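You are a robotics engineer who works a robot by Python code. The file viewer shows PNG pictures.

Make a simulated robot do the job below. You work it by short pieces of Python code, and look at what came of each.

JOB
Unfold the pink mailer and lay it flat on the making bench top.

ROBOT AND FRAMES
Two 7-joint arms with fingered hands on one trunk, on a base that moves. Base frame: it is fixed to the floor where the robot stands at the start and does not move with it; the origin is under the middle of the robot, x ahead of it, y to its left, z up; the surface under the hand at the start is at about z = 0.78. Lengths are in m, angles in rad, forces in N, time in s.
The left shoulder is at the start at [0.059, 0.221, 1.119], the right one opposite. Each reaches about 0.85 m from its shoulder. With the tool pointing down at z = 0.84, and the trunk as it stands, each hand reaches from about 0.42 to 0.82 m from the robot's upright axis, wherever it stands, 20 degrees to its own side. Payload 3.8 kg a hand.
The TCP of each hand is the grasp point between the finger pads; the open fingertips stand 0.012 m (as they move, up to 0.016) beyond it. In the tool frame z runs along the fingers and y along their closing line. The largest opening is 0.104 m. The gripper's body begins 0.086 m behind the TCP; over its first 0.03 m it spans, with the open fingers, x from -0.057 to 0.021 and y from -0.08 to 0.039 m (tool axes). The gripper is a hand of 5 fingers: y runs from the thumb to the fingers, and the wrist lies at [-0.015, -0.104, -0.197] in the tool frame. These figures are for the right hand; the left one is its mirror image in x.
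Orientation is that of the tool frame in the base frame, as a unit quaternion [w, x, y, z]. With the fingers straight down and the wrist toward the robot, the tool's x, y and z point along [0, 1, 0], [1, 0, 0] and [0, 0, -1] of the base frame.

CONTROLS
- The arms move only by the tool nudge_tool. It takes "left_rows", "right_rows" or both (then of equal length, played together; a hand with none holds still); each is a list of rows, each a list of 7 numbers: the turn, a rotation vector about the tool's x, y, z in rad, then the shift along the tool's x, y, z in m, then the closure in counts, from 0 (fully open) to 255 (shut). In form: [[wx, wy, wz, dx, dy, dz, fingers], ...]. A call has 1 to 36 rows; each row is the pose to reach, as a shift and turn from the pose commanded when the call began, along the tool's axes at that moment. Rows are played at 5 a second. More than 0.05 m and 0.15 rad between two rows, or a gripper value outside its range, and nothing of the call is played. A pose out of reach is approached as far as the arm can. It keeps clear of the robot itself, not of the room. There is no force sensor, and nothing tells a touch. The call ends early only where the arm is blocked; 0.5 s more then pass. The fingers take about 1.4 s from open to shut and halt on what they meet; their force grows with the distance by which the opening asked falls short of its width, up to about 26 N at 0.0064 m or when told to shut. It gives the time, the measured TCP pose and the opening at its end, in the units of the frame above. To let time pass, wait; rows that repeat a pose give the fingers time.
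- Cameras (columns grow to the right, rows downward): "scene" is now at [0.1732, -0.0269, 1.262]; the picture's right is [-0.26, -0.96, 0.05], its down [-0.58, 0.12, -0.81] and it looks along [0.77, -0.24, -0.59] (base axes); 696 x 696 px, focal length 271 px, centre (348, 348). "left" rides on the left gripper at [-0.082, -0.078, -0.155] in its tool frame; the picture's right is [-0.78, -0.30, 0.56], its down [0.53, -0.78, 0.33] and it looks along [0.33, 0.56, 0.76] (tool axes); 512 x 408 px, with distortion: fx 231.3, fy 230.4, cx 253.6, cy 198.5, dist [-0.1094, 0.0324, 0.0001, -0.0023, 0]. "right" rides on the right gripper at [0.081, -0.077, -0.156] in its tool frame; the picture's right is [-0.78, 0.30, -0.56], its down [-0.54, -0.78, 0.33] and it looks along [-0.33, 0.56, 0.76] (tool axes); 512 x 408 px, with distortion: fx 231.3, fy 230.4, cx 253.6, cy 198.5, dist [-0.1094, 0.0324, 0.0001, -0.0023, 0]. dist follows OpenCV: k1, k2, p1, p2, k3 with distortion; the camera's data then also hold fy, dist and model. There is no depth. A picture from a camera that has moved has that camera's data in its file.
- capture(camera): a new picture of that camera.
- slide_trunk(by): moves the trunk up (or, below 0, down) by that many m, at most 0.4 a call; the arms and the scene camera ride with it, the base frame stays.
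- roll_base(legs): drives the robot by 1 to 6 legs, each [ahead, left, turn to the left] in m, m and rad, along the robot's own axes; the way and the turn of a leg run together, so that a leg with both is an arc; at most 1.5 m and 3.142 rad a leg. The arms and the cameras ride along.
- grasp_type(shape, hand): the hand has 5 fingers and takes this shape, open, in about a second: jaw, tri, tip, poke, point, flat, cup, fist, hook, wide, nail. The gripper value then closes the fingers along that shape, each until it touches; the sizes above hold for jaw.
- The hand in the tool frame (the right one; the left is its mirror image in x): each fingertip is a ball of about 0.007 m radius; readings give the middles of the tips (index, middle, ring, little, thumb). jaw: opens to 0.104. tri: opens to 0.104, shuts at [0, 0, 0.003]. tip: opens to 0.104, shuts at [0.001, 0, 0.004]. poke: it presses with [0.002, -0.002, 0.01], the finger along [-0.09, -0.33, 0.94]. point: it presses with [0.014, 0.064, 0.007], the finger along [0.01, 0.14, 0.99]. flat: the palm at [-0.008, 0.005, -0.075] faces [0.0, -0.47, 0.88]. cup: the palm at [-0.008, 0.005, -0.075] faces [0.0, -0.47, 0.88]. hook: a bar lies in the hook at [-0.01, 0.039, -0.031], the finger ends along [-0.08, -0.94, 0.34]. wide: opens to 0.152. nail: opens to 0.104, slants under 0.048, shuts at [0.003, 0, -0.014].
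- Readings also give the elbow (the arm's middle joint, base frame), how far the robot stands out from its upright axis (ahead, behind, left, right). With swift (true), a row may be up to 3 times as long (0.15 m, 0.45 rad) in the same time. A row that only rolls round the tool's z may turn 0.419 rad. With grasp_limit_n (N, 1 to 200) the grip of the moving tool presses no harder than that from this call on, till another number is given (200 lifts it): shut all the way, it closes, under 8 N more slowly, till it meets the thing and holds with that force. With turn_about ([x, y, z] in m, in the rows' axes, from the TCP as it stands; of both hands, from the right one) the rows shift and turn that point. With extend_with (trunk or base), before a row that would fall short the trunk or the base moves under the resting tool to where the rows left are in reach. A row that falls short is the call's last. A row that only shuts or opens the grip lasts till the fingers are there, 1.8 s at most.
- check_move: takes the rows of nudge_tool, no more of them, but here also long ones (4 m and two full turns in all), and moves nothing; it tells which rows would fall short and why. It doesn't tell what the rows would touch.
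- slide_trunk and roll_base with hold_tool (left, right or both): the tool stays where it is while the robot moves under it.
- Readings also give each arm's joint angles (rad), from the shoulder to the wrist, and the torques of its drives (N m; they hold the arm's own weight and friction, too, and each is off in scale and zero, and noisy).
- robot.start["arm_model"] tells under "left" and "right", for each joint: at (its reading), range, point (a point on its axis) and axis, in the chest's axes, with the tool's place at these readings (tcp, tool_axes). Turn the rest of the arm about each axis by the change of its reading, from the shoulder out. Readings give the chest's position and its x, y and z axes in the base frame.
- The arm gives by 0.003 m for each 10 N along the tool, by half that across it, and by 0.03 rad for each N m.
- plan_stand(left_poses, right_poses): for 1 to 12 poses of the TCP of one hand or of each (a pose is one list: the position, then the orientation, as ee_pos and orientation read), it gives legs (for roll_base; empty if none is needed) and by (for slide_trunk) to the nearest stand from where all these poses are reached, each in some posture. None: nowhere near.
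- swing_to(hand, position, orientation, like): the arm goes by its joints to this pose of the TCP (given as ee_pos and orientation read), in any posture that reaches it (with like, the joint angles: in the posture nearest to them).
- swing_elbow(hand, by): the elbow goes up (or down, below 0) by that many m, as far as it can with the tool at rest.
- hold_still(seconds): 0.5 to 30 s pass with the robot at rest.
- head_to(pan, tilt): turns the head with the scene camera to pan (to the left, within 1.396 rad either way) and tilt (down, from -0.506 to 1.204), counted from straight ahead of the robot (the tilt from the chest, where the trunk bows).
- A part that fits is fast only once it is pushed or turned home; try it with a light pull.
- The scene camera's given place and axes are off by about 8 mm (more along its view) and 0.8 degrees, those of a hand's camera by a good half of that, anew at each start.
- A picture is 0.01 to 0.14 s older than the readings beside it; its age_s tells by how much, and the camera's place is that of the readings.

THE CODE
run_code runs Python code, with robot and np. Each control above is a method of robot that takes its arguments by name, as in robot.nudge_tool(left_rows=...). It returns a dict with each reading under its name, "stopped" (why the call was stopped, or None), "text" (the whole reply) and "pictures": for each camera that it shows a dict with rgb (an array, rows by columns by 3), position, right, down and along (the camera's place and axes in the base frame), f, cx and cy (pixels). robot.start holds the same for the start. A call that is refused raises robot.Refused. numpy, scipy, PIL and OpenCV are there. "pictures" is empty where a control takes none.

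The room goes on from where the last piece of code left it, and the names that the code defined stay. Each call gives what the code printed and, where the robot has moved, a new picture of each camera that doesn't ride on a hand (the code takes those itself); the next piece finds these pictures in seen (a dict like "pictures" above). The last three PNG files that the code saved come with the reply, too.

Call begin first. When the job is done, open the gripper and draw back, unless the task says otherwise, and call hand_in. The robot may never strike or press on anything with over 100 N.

Request:
begin()

```text
The code runs in /workdir/runs/start0.
clock: 0.0
left_ee_pos: [0.4866, 0.0566, 1.0141]
left_orientation: [0.0, 0.707, 0.707, 0.0]
left_width: 0.1036
left_shape: jaw
left_fingertips: [[-0.0057, 0.0574, 0.0033], [0.0109, 0.059, 0.0043], [0.0277, 0.0597, -0.0001], [0.0429, 0.0566, -0.0192], [0.0003, -0.0591, 0.0017]]
left_joint angles: [1.255, 0.428, -0.796, 2.079, 0.674, -2.011, 1.016]
left_joint torques: [9.82, 0.03, 8.3, 0.53, -0.6, 0.47, -0.01]
left_elbow: [0.311, 0.3226, 1.0099]
right_ee_pos: [0.4685, -0.3885, 1.0354]
right_orientation: [-0.001, 0.706, 0.708, 0.0]
right_width: 0.1036
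right_shape: jaw
right_fingertips: [[0.0054, 0.0576, 0.0029], [-0.0105, 0.059, 0.0035], [-0.0276, 0.0589, -0.001], [-0.0434, 0.0572, -0.0182], [-0.0003, -0.0586, 0.0012]]
right_joint angles: [0.611, 1.878, -0.244, 2.049, 1.648, -1.031, 0.452]
right_joint torques: [4.9, 10.54, 7.33, -4.09, -0.37, 0.7, -0.18]
right_elbow: [0.0497, -0.5012, 1.2042]
trunk travel left (down, up): [-0.2, 0.256]
robot x, y, heading: [0.0057, -0.0024, 0.0]
stands out: [0.562, 0.316, 0.39, 0.574]
chest position: [0.0203, -0.0001, 1.1266]
chest axes: [[0.9851, 0.0, -0.1721], [0.0, 1.0, 0.0001], [0.1721, -0.0001, 0.9851]]
head pan, tilt: [-0.267, 0.464]
at 0 s; pictures: scene
```

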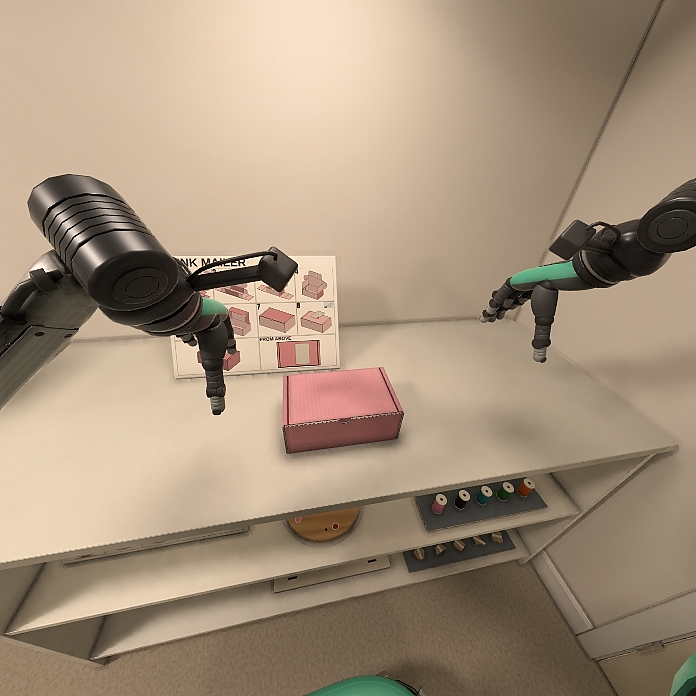

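```python
from PIL import Image
import json
print(robot.start.keys())
p=robot.start['pictures']['scene']
print({k:v for k,v in p.items() if k!='rgb'})
im=Image.fromarray(p['rgb'])
im.crop((160,240,420,470)).resize((1300,1150),Image.LANCZOS).save('a.png')
l=robot.capture(camera='left'); r=robot.capture(camera='right')
print(l['text'])
Image.fromarray(l['pictures']['left']['rgb']).resize((1024,816),Image.LANCZOS).save('l.png')
Image.fromarray(r['pictures']['right']['rgb']).resize((1024,816),Image.LANCZOS).save('r.png')
print(robot.start['arm_model'])
```

```text
dict_keys(['stopped', 'text', 'clock', 'left_ee_pos', 'left_orientation', 'left_width', 'left_shape', 'left_fingertips', 'left_joint angles', 'left_joint torques', 'left_elbow', 'right_ee_pos', 'right_orientation', 'right_width', 'right_shape', 'right_fingertips', 'right_joint angles', 'right_joint torques', 'right_elbow', 'trunk travel left (down, up)', 'robot x, y, heading', 'stands out', 'chest position', 'chest axes', 'head pan, tilt', 'pictures', 'arm_model'])
{'position': array([ 0.1732, -0.0269,  1.262 ]), 'right': array([-0.2606, -0.9644,  0.0455]), 'down': array([-0.5795,  0.1186, -0.8063]), 'along': array([ 0.7722, -0.2365, -0.5897]), 'f': 271.0, 'cx': 348.0, 'cy': 348.0, 'age_s': 0.051}
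taken
{'left': {'at': [1.25472, 0.42761, -0.795, 2.07869, 0.67387, -2.0101, 1.01596], 'range': [[-1.15192, 2.96706], [-0.40143, 2.56563], [-2.56563, 2.56563], [0.03491, 2.51327], [-2.86234, 2.86234], [-2.00713, 2.00713], [-3.00197, 3.00197]], 'point': [[0.0397, 0.1522, 0.0002], [0.0397, 0.2212, 0.0002], [0.1155, 0.2575, -0.0246], [0.307, 0.3231, -0.0654], [0.3382, 0.2437, 0.0026], [0.3416, 0.0721, 0.1451], [0.3817, 0.0721, 0.1075]], 'axis': [[0.0, -1.0, 0.0001], [0.3107, 0.0001, 0.9505], [-0.865, -0.4146, 0.2827], [0.0542, -0.6373, -0.7687], [-0.0152, 0.7692, -0.6388], [-0.5807, -0.5269, -0.6206], [-0.7302, 0.0001, 0.6832]], 'slides': [False, False, False, False, False, False, False], 'tcp': [0.4784, 0.0571, -0.0313], 'tool_axes': [[0.0, 1.0, -0.0001], [0.9851, 0.0, 0.1721], [0.1721, -0.0001, -0.9851]]}, 'right': {'at': [0.61121, 1.87728, -0.2447, 2.04989, 1.64829, -1.03132, 0.45134], 'range': [[-1.15192, 2.96706], [-0.40143, 2.56563], [-2.56563, 2.56563], [0.03491, 2.51327], [-2.86234, 2.86234], [-2.00713, 2.00713], [-3.00197, 3.00197]], 'point': [[0.0397, -0.152, 0.0002], [0.0397, -0.221, 0.0002], [0.0245, -0.3045, 0.0219], [0.0165, -0.5016, 0.0833], [0.1194, -0.4883, 0.1171], [0.3206, -0.4047, 0.1645], [0.3608, -0.4047, 0.1269]], 'axis': [[0.0, -1.0, 0.0001], [-0.8189, 0.0, -0.574], [-0.1732, -0.9534, 0.2471], [-0.3326, 0.2928, 0.8965], [0.9025, 0.3746, 0.2125], [0.2986, -0.8998, 0.3182], [0.73, 0.0005, -0.6835]], 'slides': [False, False, False, False, False, False, False], 'tcp': [0.4574, -0.3896, -0.0119], 'tool_axes': [[-0.0006, 1.0, 0.0001], [0.9852, 0.0005, 0.1716], [0.1716, 0.0002, -0.9852]]}}
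at 0 s; pictures: a.png, l.png, r.png
```

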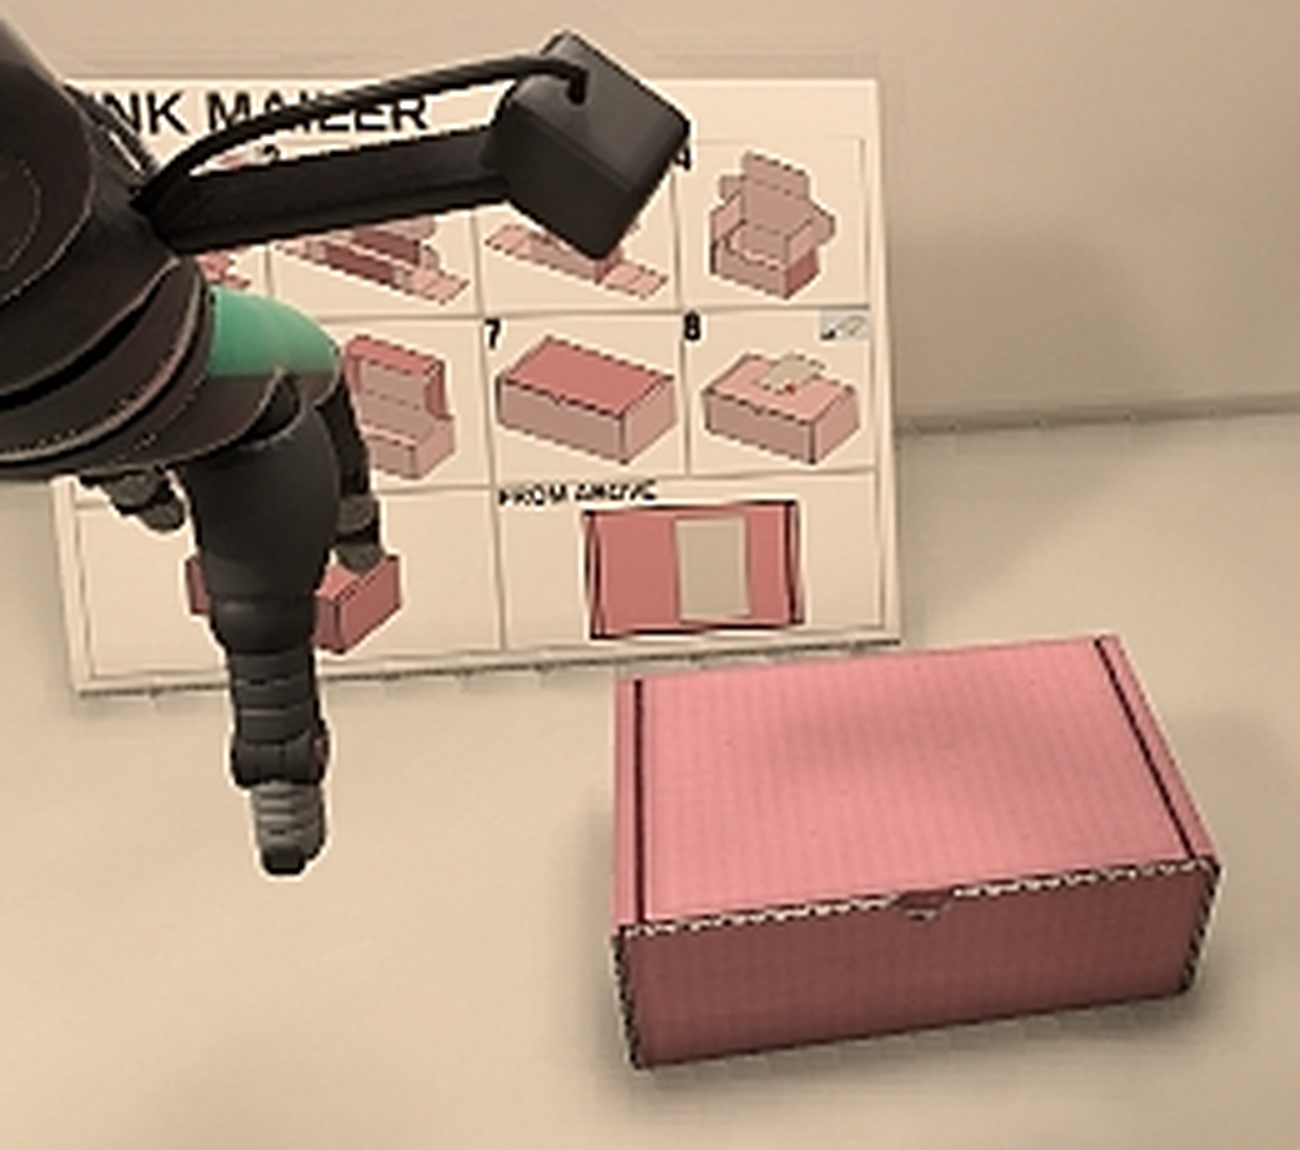

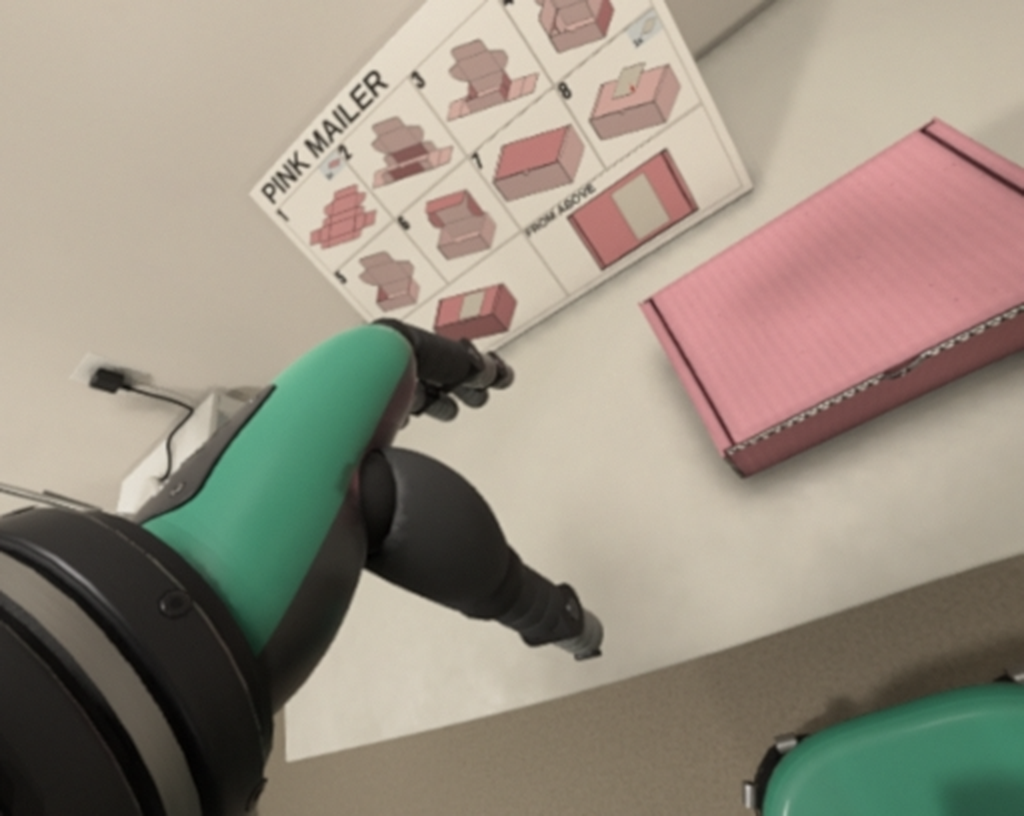

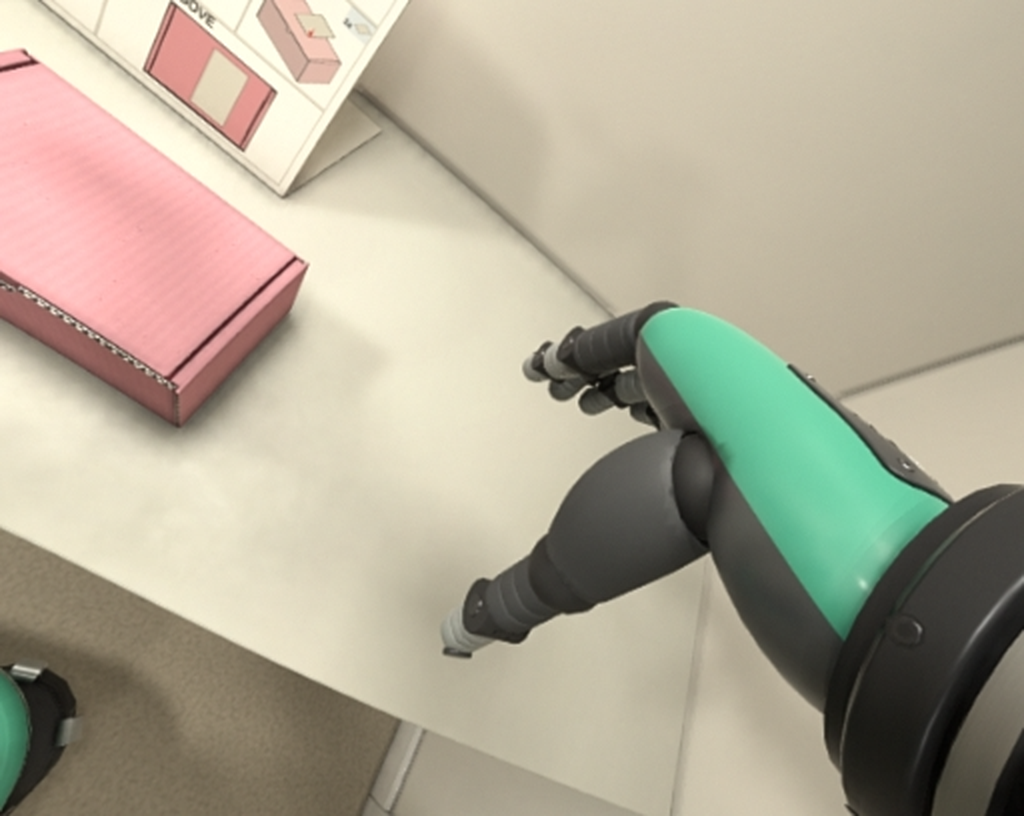

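```python
import cv2
from scipy.spatial.transform import Rotation as Rot
np.set_printoptions(precision=4,suppress=True)
def q2R(q): return Rot.from_quat([q[1],q[2],q[3],q[0]]).as_matrix()
def R2q(R):
    q=Rot.from_matrix(R).as_quat(); return [float(q[3]),float(q[0]),float(q[1]),float(q[2])]
def ray(p,u,v):
    if 'dist' in p and p['dist'] is not None:
        K=np.array([[p['f'],0,p['cx']],[0,p.get('fy',p['f']),p['cy']],[0,0,1]])
        x,y=cv2.undistortPointsIter(np.array([[[u,v]]],float),K,np.array(p['dist'],float),None,None,(3,100,1e-9))[0,0]
    else:
        x=(u-p['cx'])/p['f']; y=(v-p['cy'])/p['f']
    d=np.array(p['along'])+x*np.array(p['right'])+y*np.array(p['down'])
    return np.array(p['position']),d/np.linalg.norm(d)
def onz(p,u,v,z):
    o,d=ray(p,u,v); return o+d*(z-o[2])/d[2]
def proj(p,P):
    P=np.atleast_2d(P)-np.array(p['position'])
    c=np.stack([P@np.array(p['right']),P@np.array(p['down']),P@np.array(p['along'])],1)
    K=np.array([[p['f'],0,p['cx']],[0,p.get('fy',p['f']),p['cy']],[0,0,1]],float)
    dist=np.array(p.get('dist',[0,0,0,0,0]),float)
    return cv2.projectPoints(c,np.zeros(3),np.zeros(3),K,dist)[0][:,0]
def tri(*obs):
    A=np.zeros((3,3));b=np.zeros(3);rs=[]
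    for p,u,v in obs:
        o,d=ray(p,u,v);M=np.eye(3)-np.outer(d,d);A+=M;b+=M@o;rs.append((o,M))
    X=np.linalg.solve(A,b)
    return X,[float(np.linalg.norm(M@(X-o))) for o,M in rs]
S0=p;L0=l['pictures']['left'];R0=r['pictures']['right']
print({k:v for k,v in L0.items() if k!='rgb'})
def sc(x,y): return (160+x/5-0.5,240+y/5-0.5)
print('FL top',tri((S0,*sc(614,932)),(L0,724/2,455/2)))
print('FL bot',tri((S0,*sc(636,1068)),(L0,745/2,477/2)))
print('BL top',tri((S0,*sc(616,680)),(L0,640/2,302/2),(R0,24/2,49/2)))
print('BR top',tri((S0,*sc(1116,635)),(L0,937/2,119/2),(R0,308/2,264/2)))
print('FR top',tri((S0,*sc(1220,860)),(R0,177/2,390/2)))
print('FR bot',tri((S0,*sc(1190,992)),(R0,180/2,427/2)))
print('card BR',tri((S0,*sc(900,641)),(L0,752/2,189/2),(R0,284/2,196/2)))
for n,uv in dict(cardBL=sc(78,693),fr=(678,447),fl=(0,563),br=(515,318),bk=(345,326),bl=(90,337)).items(): print(n,onz(S0,*uv,0.78))
print(onz(L0,287/2,761/2,0.78))
Image.fromarray(L0['rgb']).crop((120,0,380,200)).resize((1560,1200),Image.LANCZOS).save('a.png')
```

```text
{'position': array([ 0.4095, -0.0231,  1.1684]), 'right': array([-0.2963, -0.7757, -0.5572]), 'down': array([-0.7765,  0.5354, -0.3325]), 'along': array([ 0.5562,  0.3342, -0.7609]), 'f': 231.3, 'cx': 253.6, 'cy': 198.5, 'fy': 230.4, 'dist': array([-0.1094,  0.0324,  0.0001, -0.0023,  0.    ]), 'model': 'radial', 'age_s': 0.034}
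FL top (array([ 0.5012, -0.013 ,  0.8537]), [0.0015137114049181442, 0.0015137114049181375])
FL bot (array([ 0.5025, -0.0144,  0.7665]), [0.0025270532625120126, 0.0025270532625120182])
BL top (array([ 0.6386, -0.0227,  0.8597]), [0.005217539744405554, 0.0019583714090057637, 0.005765697055906067])
BR top (array([ 0.6242, -0.2513,  0.8577]), [0.005770101263636879, 0.0014086784969380066, 0.006082219198502917])
FR top (array([ 0.4861, -0.24  ,  0.8557]), [0.004649494492962002, 0.004649494492961861])
FR bot (array([ 0.4863, -0.2412,  0.7704]), [0.004873053191630939, 0.004873053191630772])
card BR (array([ 0.7357, -0.1747,  0.7763]), [0.007226112695971237, 0.0006592089881128846, 0.007531850242703932])
cardBL [0.768  0.2398 0.78  ]
fr [ 0.3146 -0.8222  0.78  ]
fl [0.4154 0.3833 0.78  ]
br [ 0.8627 -0.888   0.78  ]
bk [ 0.9284 -0.2432  0.78  ]
bl [1.0113 0.5166 0.78  ]
[0.4328 0.5843 0.78  ]
at 0 s; pictures: a.png
```

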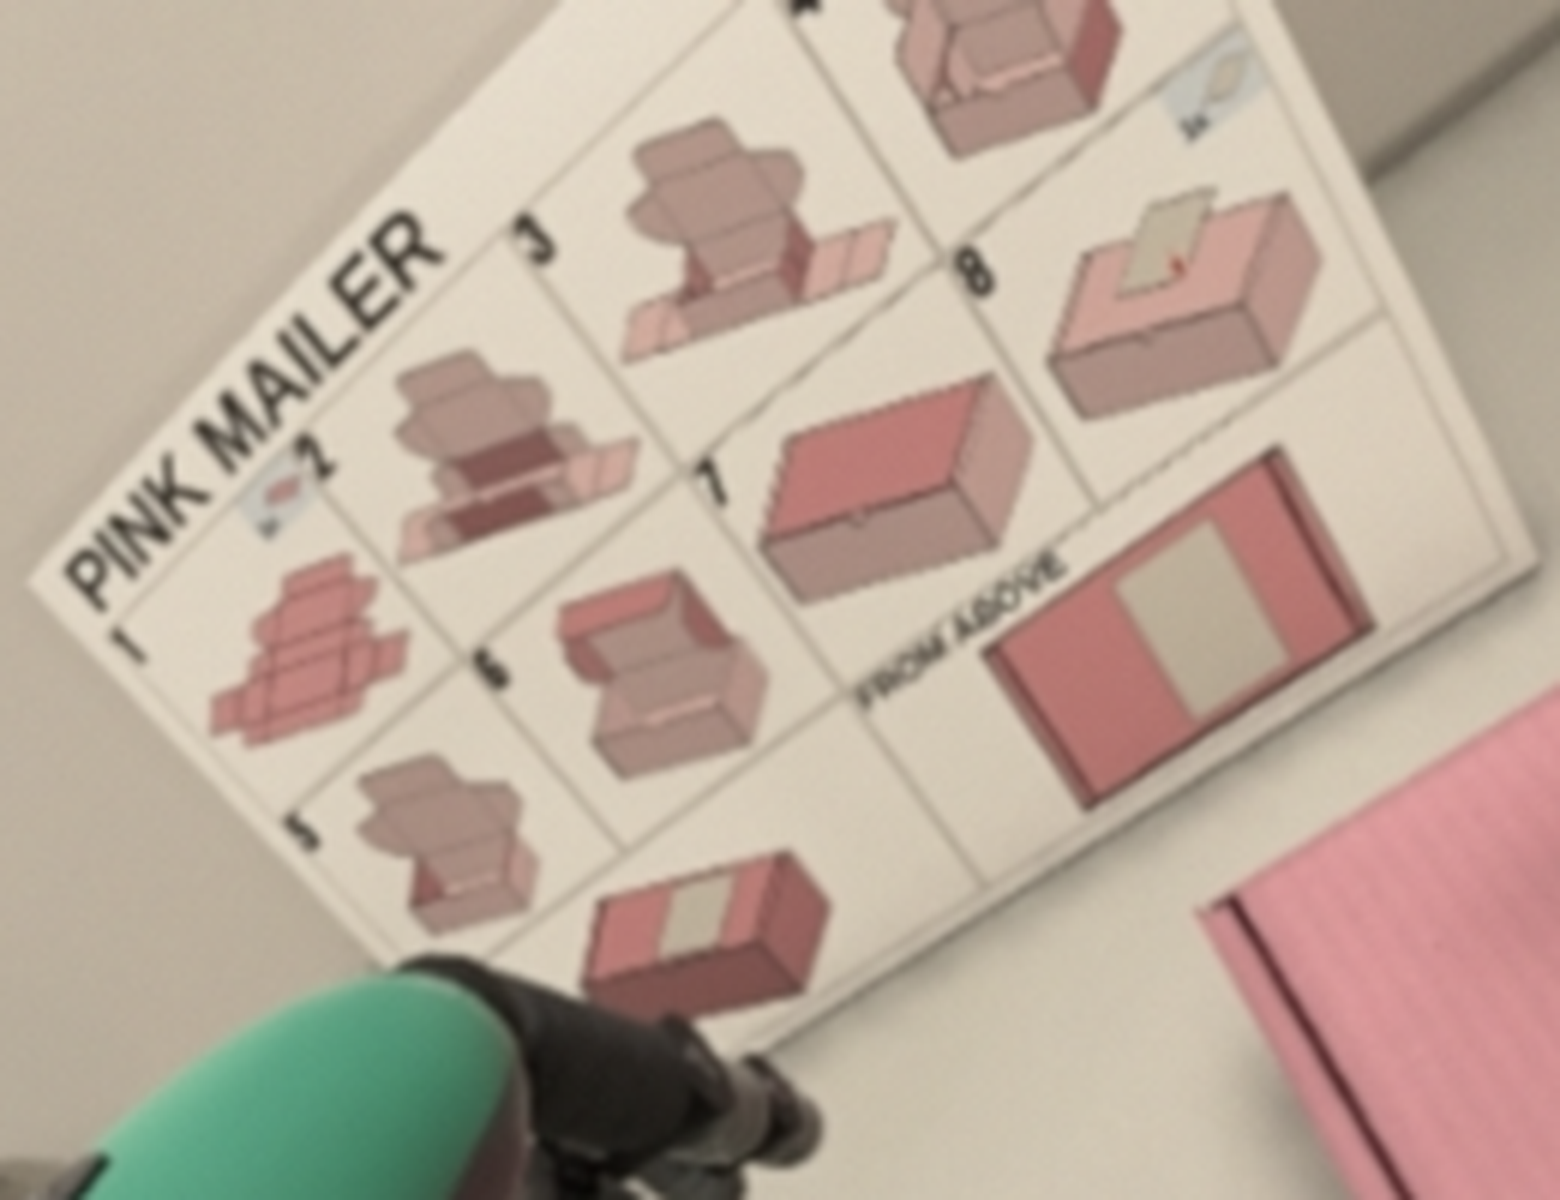

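```python
ST=dict(robot.start)
CMD={h:[np.array(ST[h+'_ee_pos'],float),q2R(ST[h+'_orientation'])] for h in('left','right')}
GR={'left':0,'right':0}
def upd(r):
    for k,v in r.items():
        if k not in('pictures',): ST[k]=v
    return r
def meas(h): return np.array(ST[h+'_ee_pos'],float),q2R(ST[h+'_orientation'])
def sync(h=None):
    for k in ([h] if h else ['left','right']): CMD[k]=list(meas(k))
def tips(h):
    P,R=meas(h); return P+np.array(ST[h+'_fingertips'])@R.T
def status(hs=('left','right')):
    for h in hs:
        P,R=meas(h); e=P-CMD[h][0]; a=Rot.from_matrix(R@CMD[h][1].T).as_rotvec()
        print(h,'P',P,'err',e,'aerr',np.round(a,3),'w',ST[h+'_width'],'q',ST[h+'_joint angles'],'tq',ST[h+'_joint torques'],'elb',ST[h+'_elbow'])
    if ST.get('stopped'): print('STOPPED',ST['stopped'])
def interp(P0,R0,g0,P1,R1,g1,n):
    rv=Rot.from_matrix(R0.T@R1).as_rotvec()
    return [(P0+(P1-P0)*t,R0@Rot.from_rotvec(rv*t).as_matrix(),g0+(g1-g0)*t) for t in np.arange(1,n+1)/n]
def nsteps(P0,R0,P1,R1,ds,da):
    return max(1,int(np.ceil(max(np.linalg.norm(P1-P0)/ds,np.linalg.norm(Rot.from_matrix(R0.T@R1).as_rotvec())/da)-1e-6)))
def torows(h,seq):
    P0,R0=CMD[h]
    return [[*map(float,Rot.from_matrix(R0.T@R).as_rotvec()),*map(float,R0.T@(P-P0)),float(np.clip(g,0,255))] for P,R,g in seq]
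def play(seqs,**kw):
    n=len(next(iter(seqs.values())));r=None
    for i in range(0,n,36):
        a={h+'_rows':torows(h,s[i:i+36]) for h,s in seqs.items()}
        r=upd(robot.nudge_tool(**a,**kw))
        for h,s in seqs.items():
            P,R,g=s[i:i+36][-1];CMD[h]=[P.copy(),R.copy()];GR[h]=g
        if r.get('stopped'):
            print('STOP:',r['stopped'])
            for h in seqs: sync(h)
            return r
    return r
def mkseq(wps,ds=0.03,da=0.12):
    # wps: dict hand->list of (P,R,g) with None = keep
    cur={h:(CMD[h][0],CMD[h][1],GR[h]) for h in wps};out={h:[] for h in wps}
    for i in range(len(next(iter(wps.values())))):
        nx={}
        for h in wps:
            w=list(wps[h][i])+[None]*3
            nx[h]=(cur[h][0] if w[0] is None else np.array(w[0],float),cur[h][1] if w[1] is None else w[1],cur[h][2] if w[2] is None else w[2])
        n=max(nsteps(cur[h][0],cur[h][1],nx[h][0],nx[h][1],ds,da) for h in wps)
        for h in wps: out[h]+=interp(*cur[h],*nx[h],n)
        cur=nx
    return out
def path(h,wps,ds=0.03,da=0.12,**kw): return play(mkseq({h:wps},ds,da),**kw)
def go(h,P=None,R=None,g=None,ds=0.03,da=0.12,**kw): return path(h,[(P,R,g)],ds,da,**kw)
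def chk(h,wps):
    cur=(CMD[h][0],CMD[h][1],GR[h]);seq=[]
    for w in wps:
        w=list(w)+[None]*3
        cur=(cur[0] if w[0] is None else np.array(w[0],float),cur[1] if w[1] is None else w[1],cur[2] if w[2] is None else w[2]);seq.append(cur)
    return robot.check_move(**{h+'_rows':torows(h,seq)})['text']
def swing(h,P,R,like=None):
    kw={} if like is None else {'like':list(like)}
    r=upd(robot.swing_to(hand=h,position=[float(x) for x in P],orientation=R2q(R),**kw))
    if r.get('stopped'): print(r['stopped']);sync(h)
    else: CMD[h]=[np.array(P,float),R.copy()]
    return r
def cap(c): return robot.capture(camera=c)['pictures'][c]
def show(p,name,box=None,s=2):
    im=Image.fromarray(p['rgb'])
    if box: im=im.crop(box)
    im.resize((int(im.width*s),int(im.height*s)),Image.LANCZOS).save(name)
def Rx(a): return Rot.from_euler('x',a,degrees=True).as_matrix()
def Ry(a): return Rot.from_euler('y',a,degrees=True).as_matrix()
def Rz(a): return Rot.from_euler('z',a,degrees=True).as_matrix()
RD=np.array([[0,1,0],[1,0,0],[0,0,-1.]])
upd(robot.head_to(pan=-0.8,tilt=0.6)); S1=cap('scene'); show(S1,'a.png',s=1.5)
upd(robot.head_to(pan=0.6,tilt=0.6)); S2=cap('scene'); show(S2,'b.png',s=1.5)
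upd(robot.head_to(pan=-0.25,tilt=0.7))
```

```text
at 5 s; pictures: scene, a.png, b.png
```

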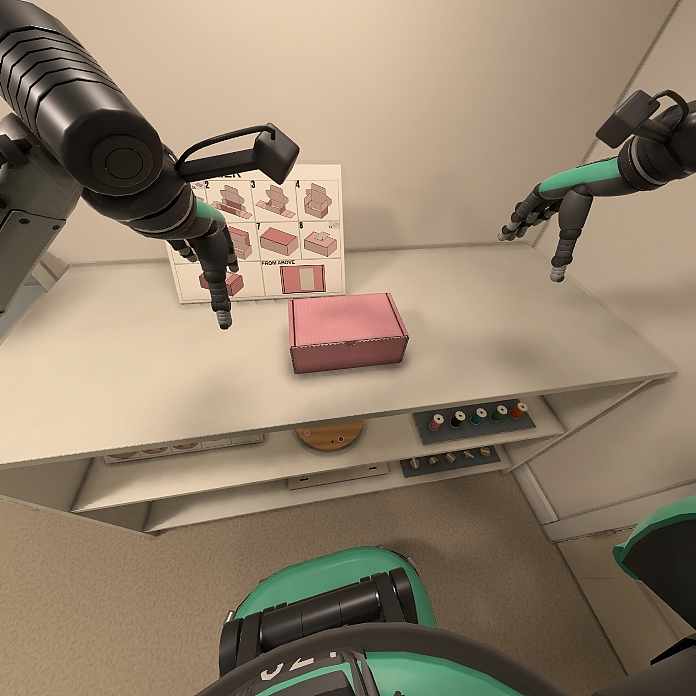

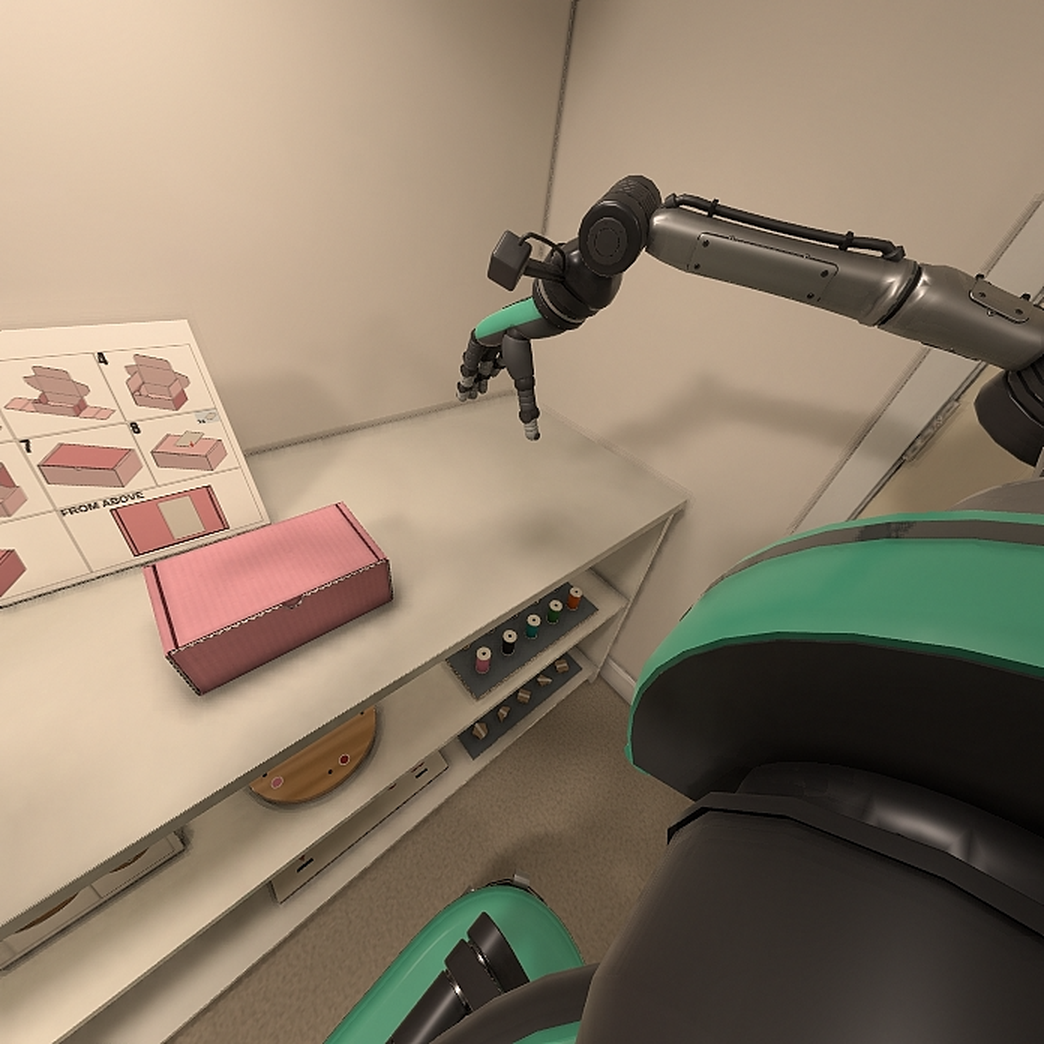

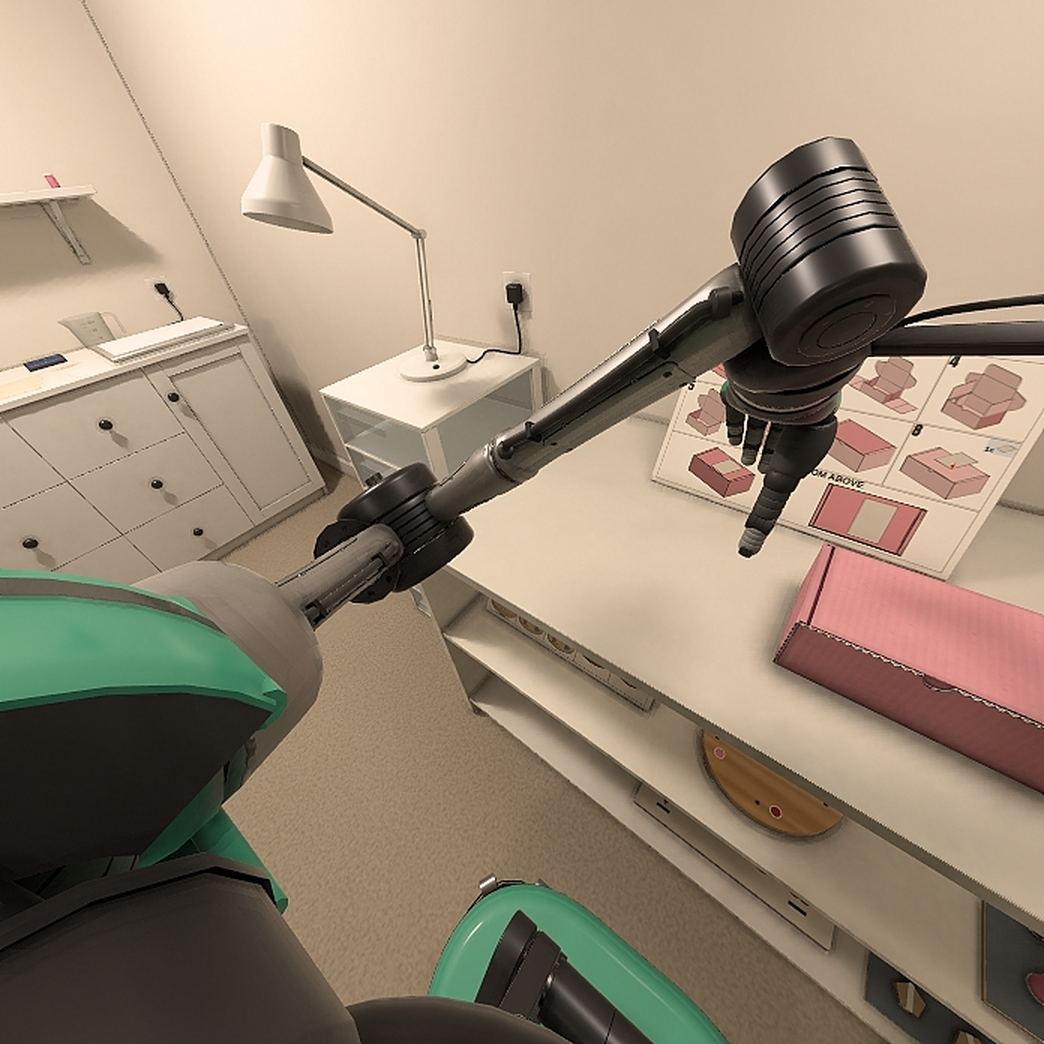

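```python
Rt=Ry(-20)@RD
print(Rt)
print(chk('right',[([0.45,-0.24,0.93],Rt)]))
go('right',[0.45,-0.24,0.93],Rt); status()
R1=cap('right'); show(R1,'r.png',s=2.5)
```

```text
[[ 0.      0.9397  0.342 ]
 [ 1.      0.      0.    ]
 [ 0.      0.342  -0.9397]]
right hand would fall short: row 1 (row 1: joint 4 at its end (1 is at the shoulder); short by 0.035 m and 0.07 rad; the last pose is in reach with the trunk moved by 0.05 m; with extend_with the robot looks for a place from which the rows are in reach)
right fingertips at the last pose, as now bent (base frame): [[0.506, -0.235, 0.947], [0.507, -0.252, 0.947], [0.506, -0.269, 0.95], [0.498, -0.284, 0.967], [0.396, -0.241, 0.908]]
left P [0.4867 0.0564 1.0139] err [ 0.0001 -0.0002 -0.0002] aerr [0. 0. 0.] w 0.1036 q [1.255, 0.428, -0.796, 2.079, 0.674, -2.009, 1.016] tq [10.4, -0.14, 7.83, 0.55, -0.52, 0.46, -0.04] elb [0.311, 0.3226, 1.0099]
right P [ 0.4523 -0.2758  0.9545] err [ 0.0023 -0.0358  0.0245] aerr [0.    0.085 0.   ] w 0.1038 q [0.607, 1.791, -0.49, 2.51, 0.791, -0.883, 1.23] tq [3.89, 8.76, 6.31, -2.04, -0.84, 0.37, -0.24] elb [0.0601, -0.5097, 1.176]
at 6 s; pictures: scene, r.png
```

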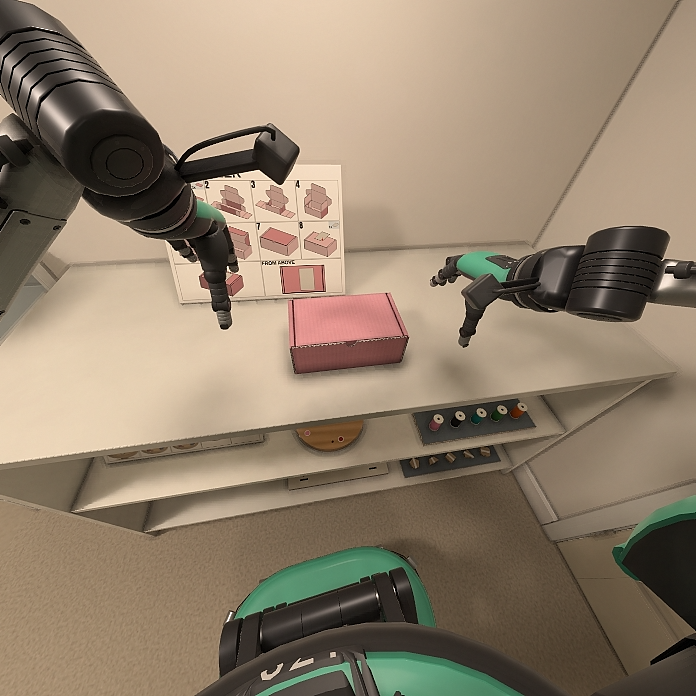

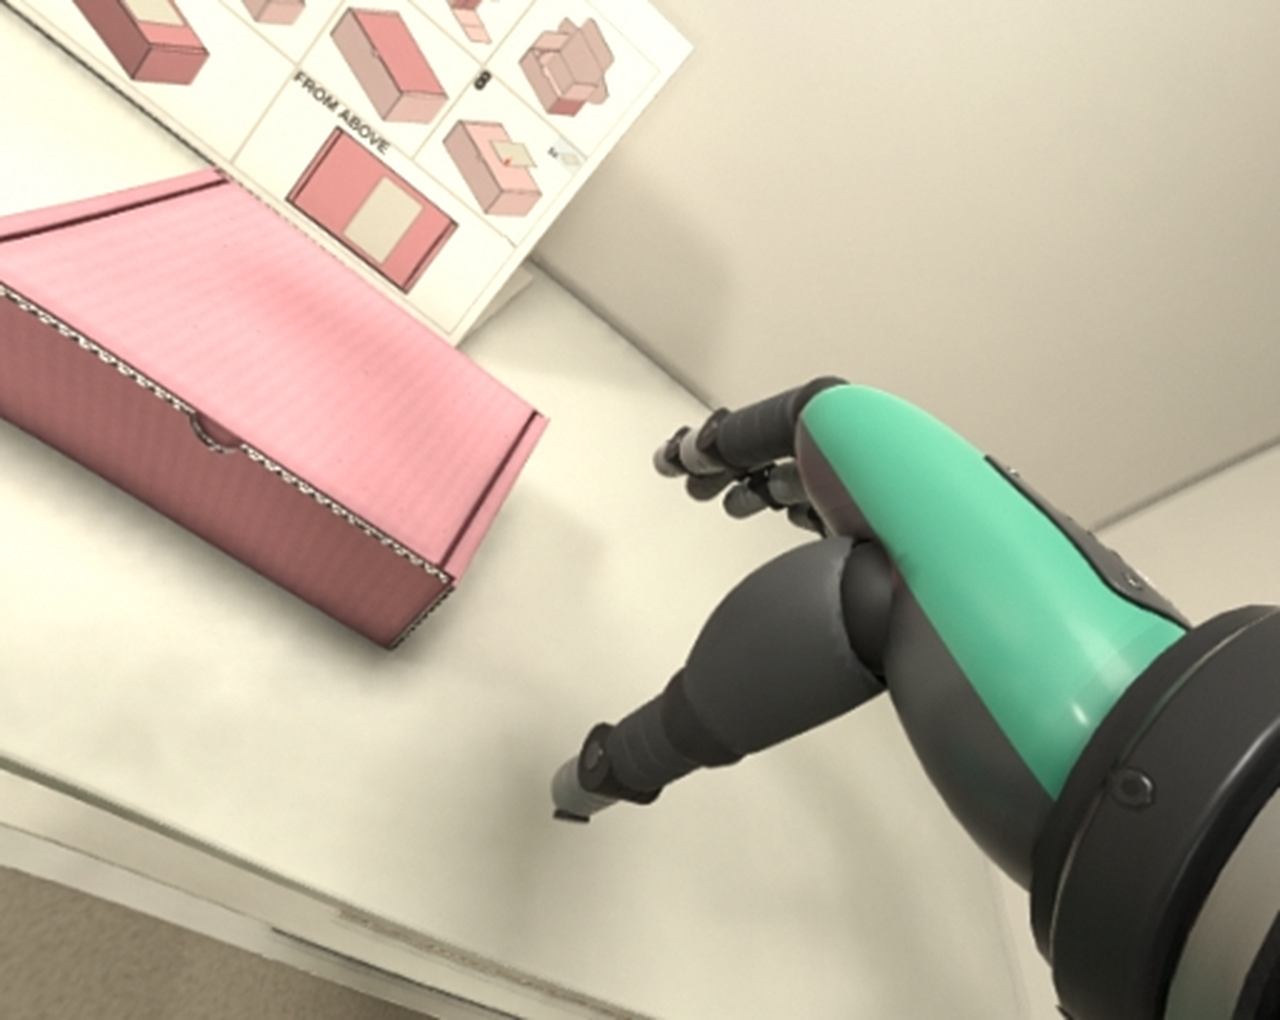

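```python
print(ST['text'])
sync('right')
_play=play
def play(seqs,**kw):
    r=_play(seqs,**kw)
    if 'short' in r['text'] and not r.get('stopped'):
        print('SHORT:',[t for t in r['text'].split('\n') if 'short' in t])
        for h in seqs: sync(h)
    return r
upd(robot.head_to(pan=-1.39,tilt=0.3)); S3=cap('scene'); show(S3,'a.png',s=1.3)
upd(robot.head_to(pan=-0.25,tilt=0.7))
VR=[([0.52,-0.25,0.98],Ry(-15)@RD),([0.60,-0.20,1.05],Rz(25)@Ry(-30)@RD),([0.58,-0.25,0.97],Rz(45)@Ry(-20)@RD),([0.58,-0.15,1.0],Rz(20)@Ry(-45)@RD),([0.58,-0.2,1.0],Rx(25)@Ry(-20)@RD),([0.58,-0.3,1.0],Rz(50)@Rx(-20)@Ry(-20)@RD)]
print(chk('right',VR))
VL=[([0.55,0.15,1.0],Ry(-15)@RD),([0.60,0.22,1.05],Rz(-25)@Ry(-30)@RD),([0.58,0.25,0.97],Rz(-45)@Ry(-20)@RD),([0.6,0.15,1.0],Rz(-10)@Ry(-45)@RD),([0.58,0.15,1.0],Rx(-25)@Ry(-20)@RD),([0.58,0.3,1.0],Rz(-40)@Rx(20)@Ry(-20)@RD)]
print(chk('left',VL))
```

```text
clock: 6.5
left_ee_pos: [0.4867, 0.0564, 1.0139]
left_orientation: [0.0, 0.707, 0.707, 0.0]
left_width: 0.1036
left_shape: jaw
left_fingertips: [[-0.0057, 0.0574, 0.0033], [0.0109, 0.059, 0.0043], [0.0277, 0.0597, -0.0001], [0.0429, 0.0566, -0.0192], [0.0003, -0.0591, 0.0017]]
left_joint angles: [1.255, 0.428, -0.796, 2.079, 0.674, -2.009, 1.016]
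left_joint torques: [10.4, -0.14, 7.83, 0.55, -0.52, 0.46, -0.04]
left_elbow: [0.311, 0.3226, 1.0099]
right_ee_pos: [0.4523, -0.2758, 0.9545]
right_orientation: [0.093, 0.701, 0.701, 0.093]
right_width: 0.1038
right_shape: jaw
right_fingertips: [[0.0054, 0.0576, 0.0029], [-0.0105, 0.059, 0.0035], [-0.0276, 0.0589, -0.001], [-0.0434, 0.0572, -0.0182], [-0.0003, -0.0586, 0.0012]]
right_joint angles: [0.607, 1.791, -0.49, 2.51, 0.791, -0.883, 1.23]
right_joint torques: [3.89, 8.76, 6.31, -2.04, -0.84, 0.37, -0.24]
right_elbow: [0.0601, -0.5097, 1.176]
right hand out of reach, approached as far as the arm can: row 6 (row 6: joint 4 at its end (1 is at the shoulder); short by 0.015 m and 0.035 rad)
right joints allow a turn about the tool's z of: [0.0, -0.524]
trunk travel left (down, up): [-0.2, 0.256]
robot x, y, heading: [0.0057, -0.0024, 0.0]
stands out: [0.562, 0.316, 0.39, 0.583]
chest position: [0.0202, -0.0001, 1.1266]
chest axes: [[0.9851, 0.0, -0.172], [0.0, 1.0, 0.0001], [0.172, -0.0001, 0.9851]]
head pan, tilt: [-0.248, 0.7]
every row is in reach
right fingertips at the last pose, as now bent (base frame): [[0.61, -0.249, 1.014], [0.624, -0.258, 1.019], [0.634, -0.269, 1.028], [0.635, -0.281, 1.05], [0.554, -0.346, 0.979]]
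every row is in reach
left fingertips at the last pose, as now bent (base frame): [[0.615, 0.256, 1.013], [0.626, 0.268, 1.018], [0.635, 0.279, 1.028], [0.633, 0.291, 1.049], [0.542, 0.341, 0.978]]
at 10 s; pictures: scene, a.png
```

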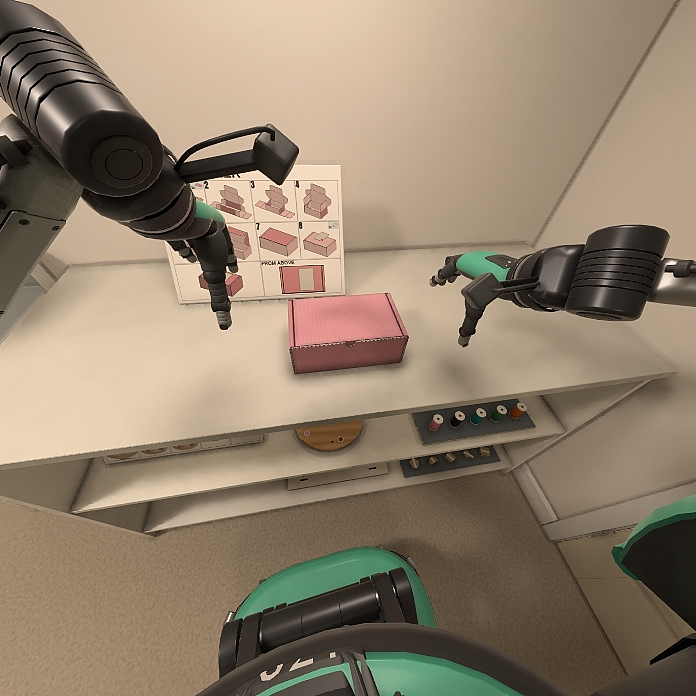

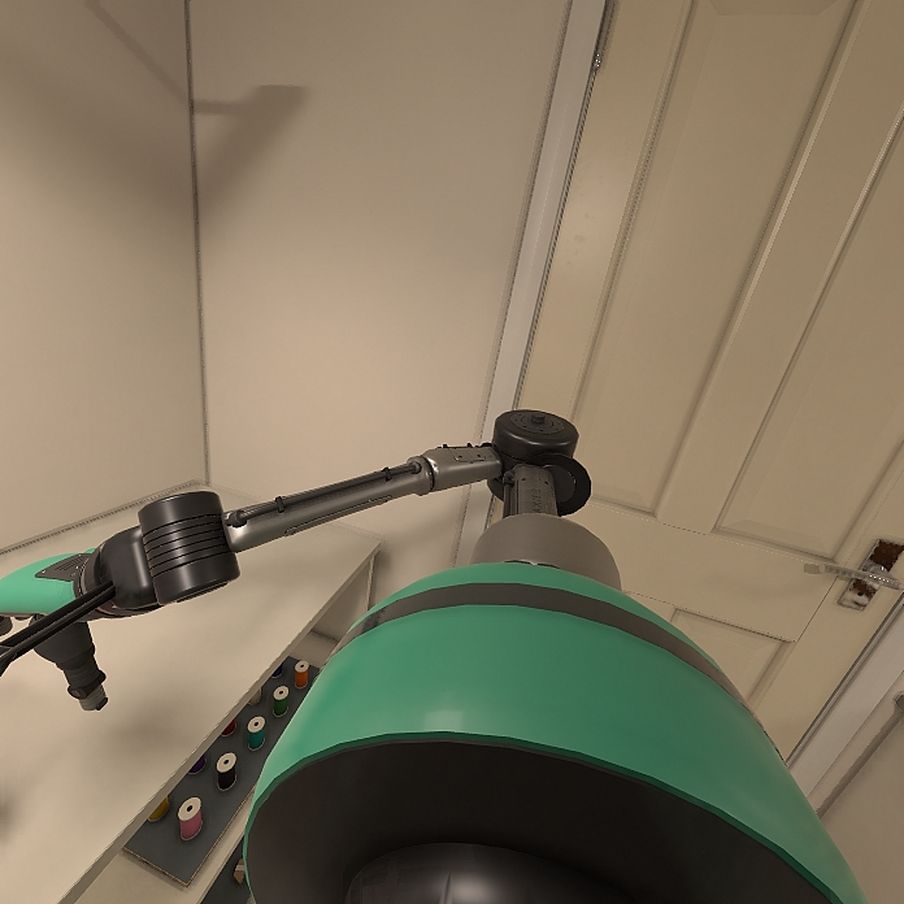

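```python
def play(seqs,**kw):
    r=_play(seqs,**kw)
    if ('short' in r['text'] or 'out of reach' in r['text']) and not r.get('stopped'):
        print('SHORT:',[t for t in r['text'].split('\n') if 'short' in t or 'out of reach' in t])
        for h in seqs: sync(h)
    return r
views=[('left',L0),('right',R0),('right',R1),('scene',S0),('scene',S1),('scene',S2)]
for P,R in VL:
    go('left',P,R,ds=0.04,da=0.14); upd(robot.hold_still(seconds=0.5)); views.append(('left',cap('left')))
status(['left'])
for P,R in VR:
    go('right',P,R,ds=0.04,da=0.14); upd(robot.hold_still(seconds=0.5)); views.append(('right',cap('right')))
status(['right'])
for pan,tilt in[(0,0.3),(0.3,0.7),(-0.5,0.4),(-0.1,0.9),(-0.25,0.7)]:
    upd(robot.head_to(pan=pan,tilt=tilt)); upd(robot.hold_still(seconds=0.5)); views.append(('scene',cap('scene')))
def sheet(ps,name,cols=3):
    h=max(p['rgb'].shape[0] for p in ps);w=max(p['rgb'].shape[1] for p in ps)
    im=Image.new('RGB',(w*cols,h*((len(ps)+cols-1)//cols)))
    for i,p in enumerate(ps): im.paste(Image.fromarray(p['rgb']),(w*(i%cols),h*(i//cols)))
    im.save(name)
sheet([v[1] for v in views[6:12]],'l.png');sheet([v[1] for v in views[12:18]],'r.png')
```

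```text
left P [0.5792 0.2998 0.9958] err [-0.0008 -0.0002 -0.0042] aerr [0.    0.001 0.003] w 0.1036 q [0.684, 1.213, -0.274, 1.937, 1.368, -0.887, -0.421] tq [8.01, 6.85, 10.38, 0.75, -0.12, 1.03, 0.11] elb [0.1398, 0.4896, 1.0397]
right P [ 0.5855 -0.3     1.0009] err [0.0055 0.     0.0009] aerr [ 0.    -0.004  0.   ] w 0.1038 q [0.709, 1.059, -0.18, 1.808, 1.517, -1.054, -0.74] tq [8.34, 7.85, 6.81, 3.19, 0.42, 1.03, -0.01] elb [0.1583, -0.4736, 1.0067]
at 42 s; pictures: scene, l.png, r.png
```

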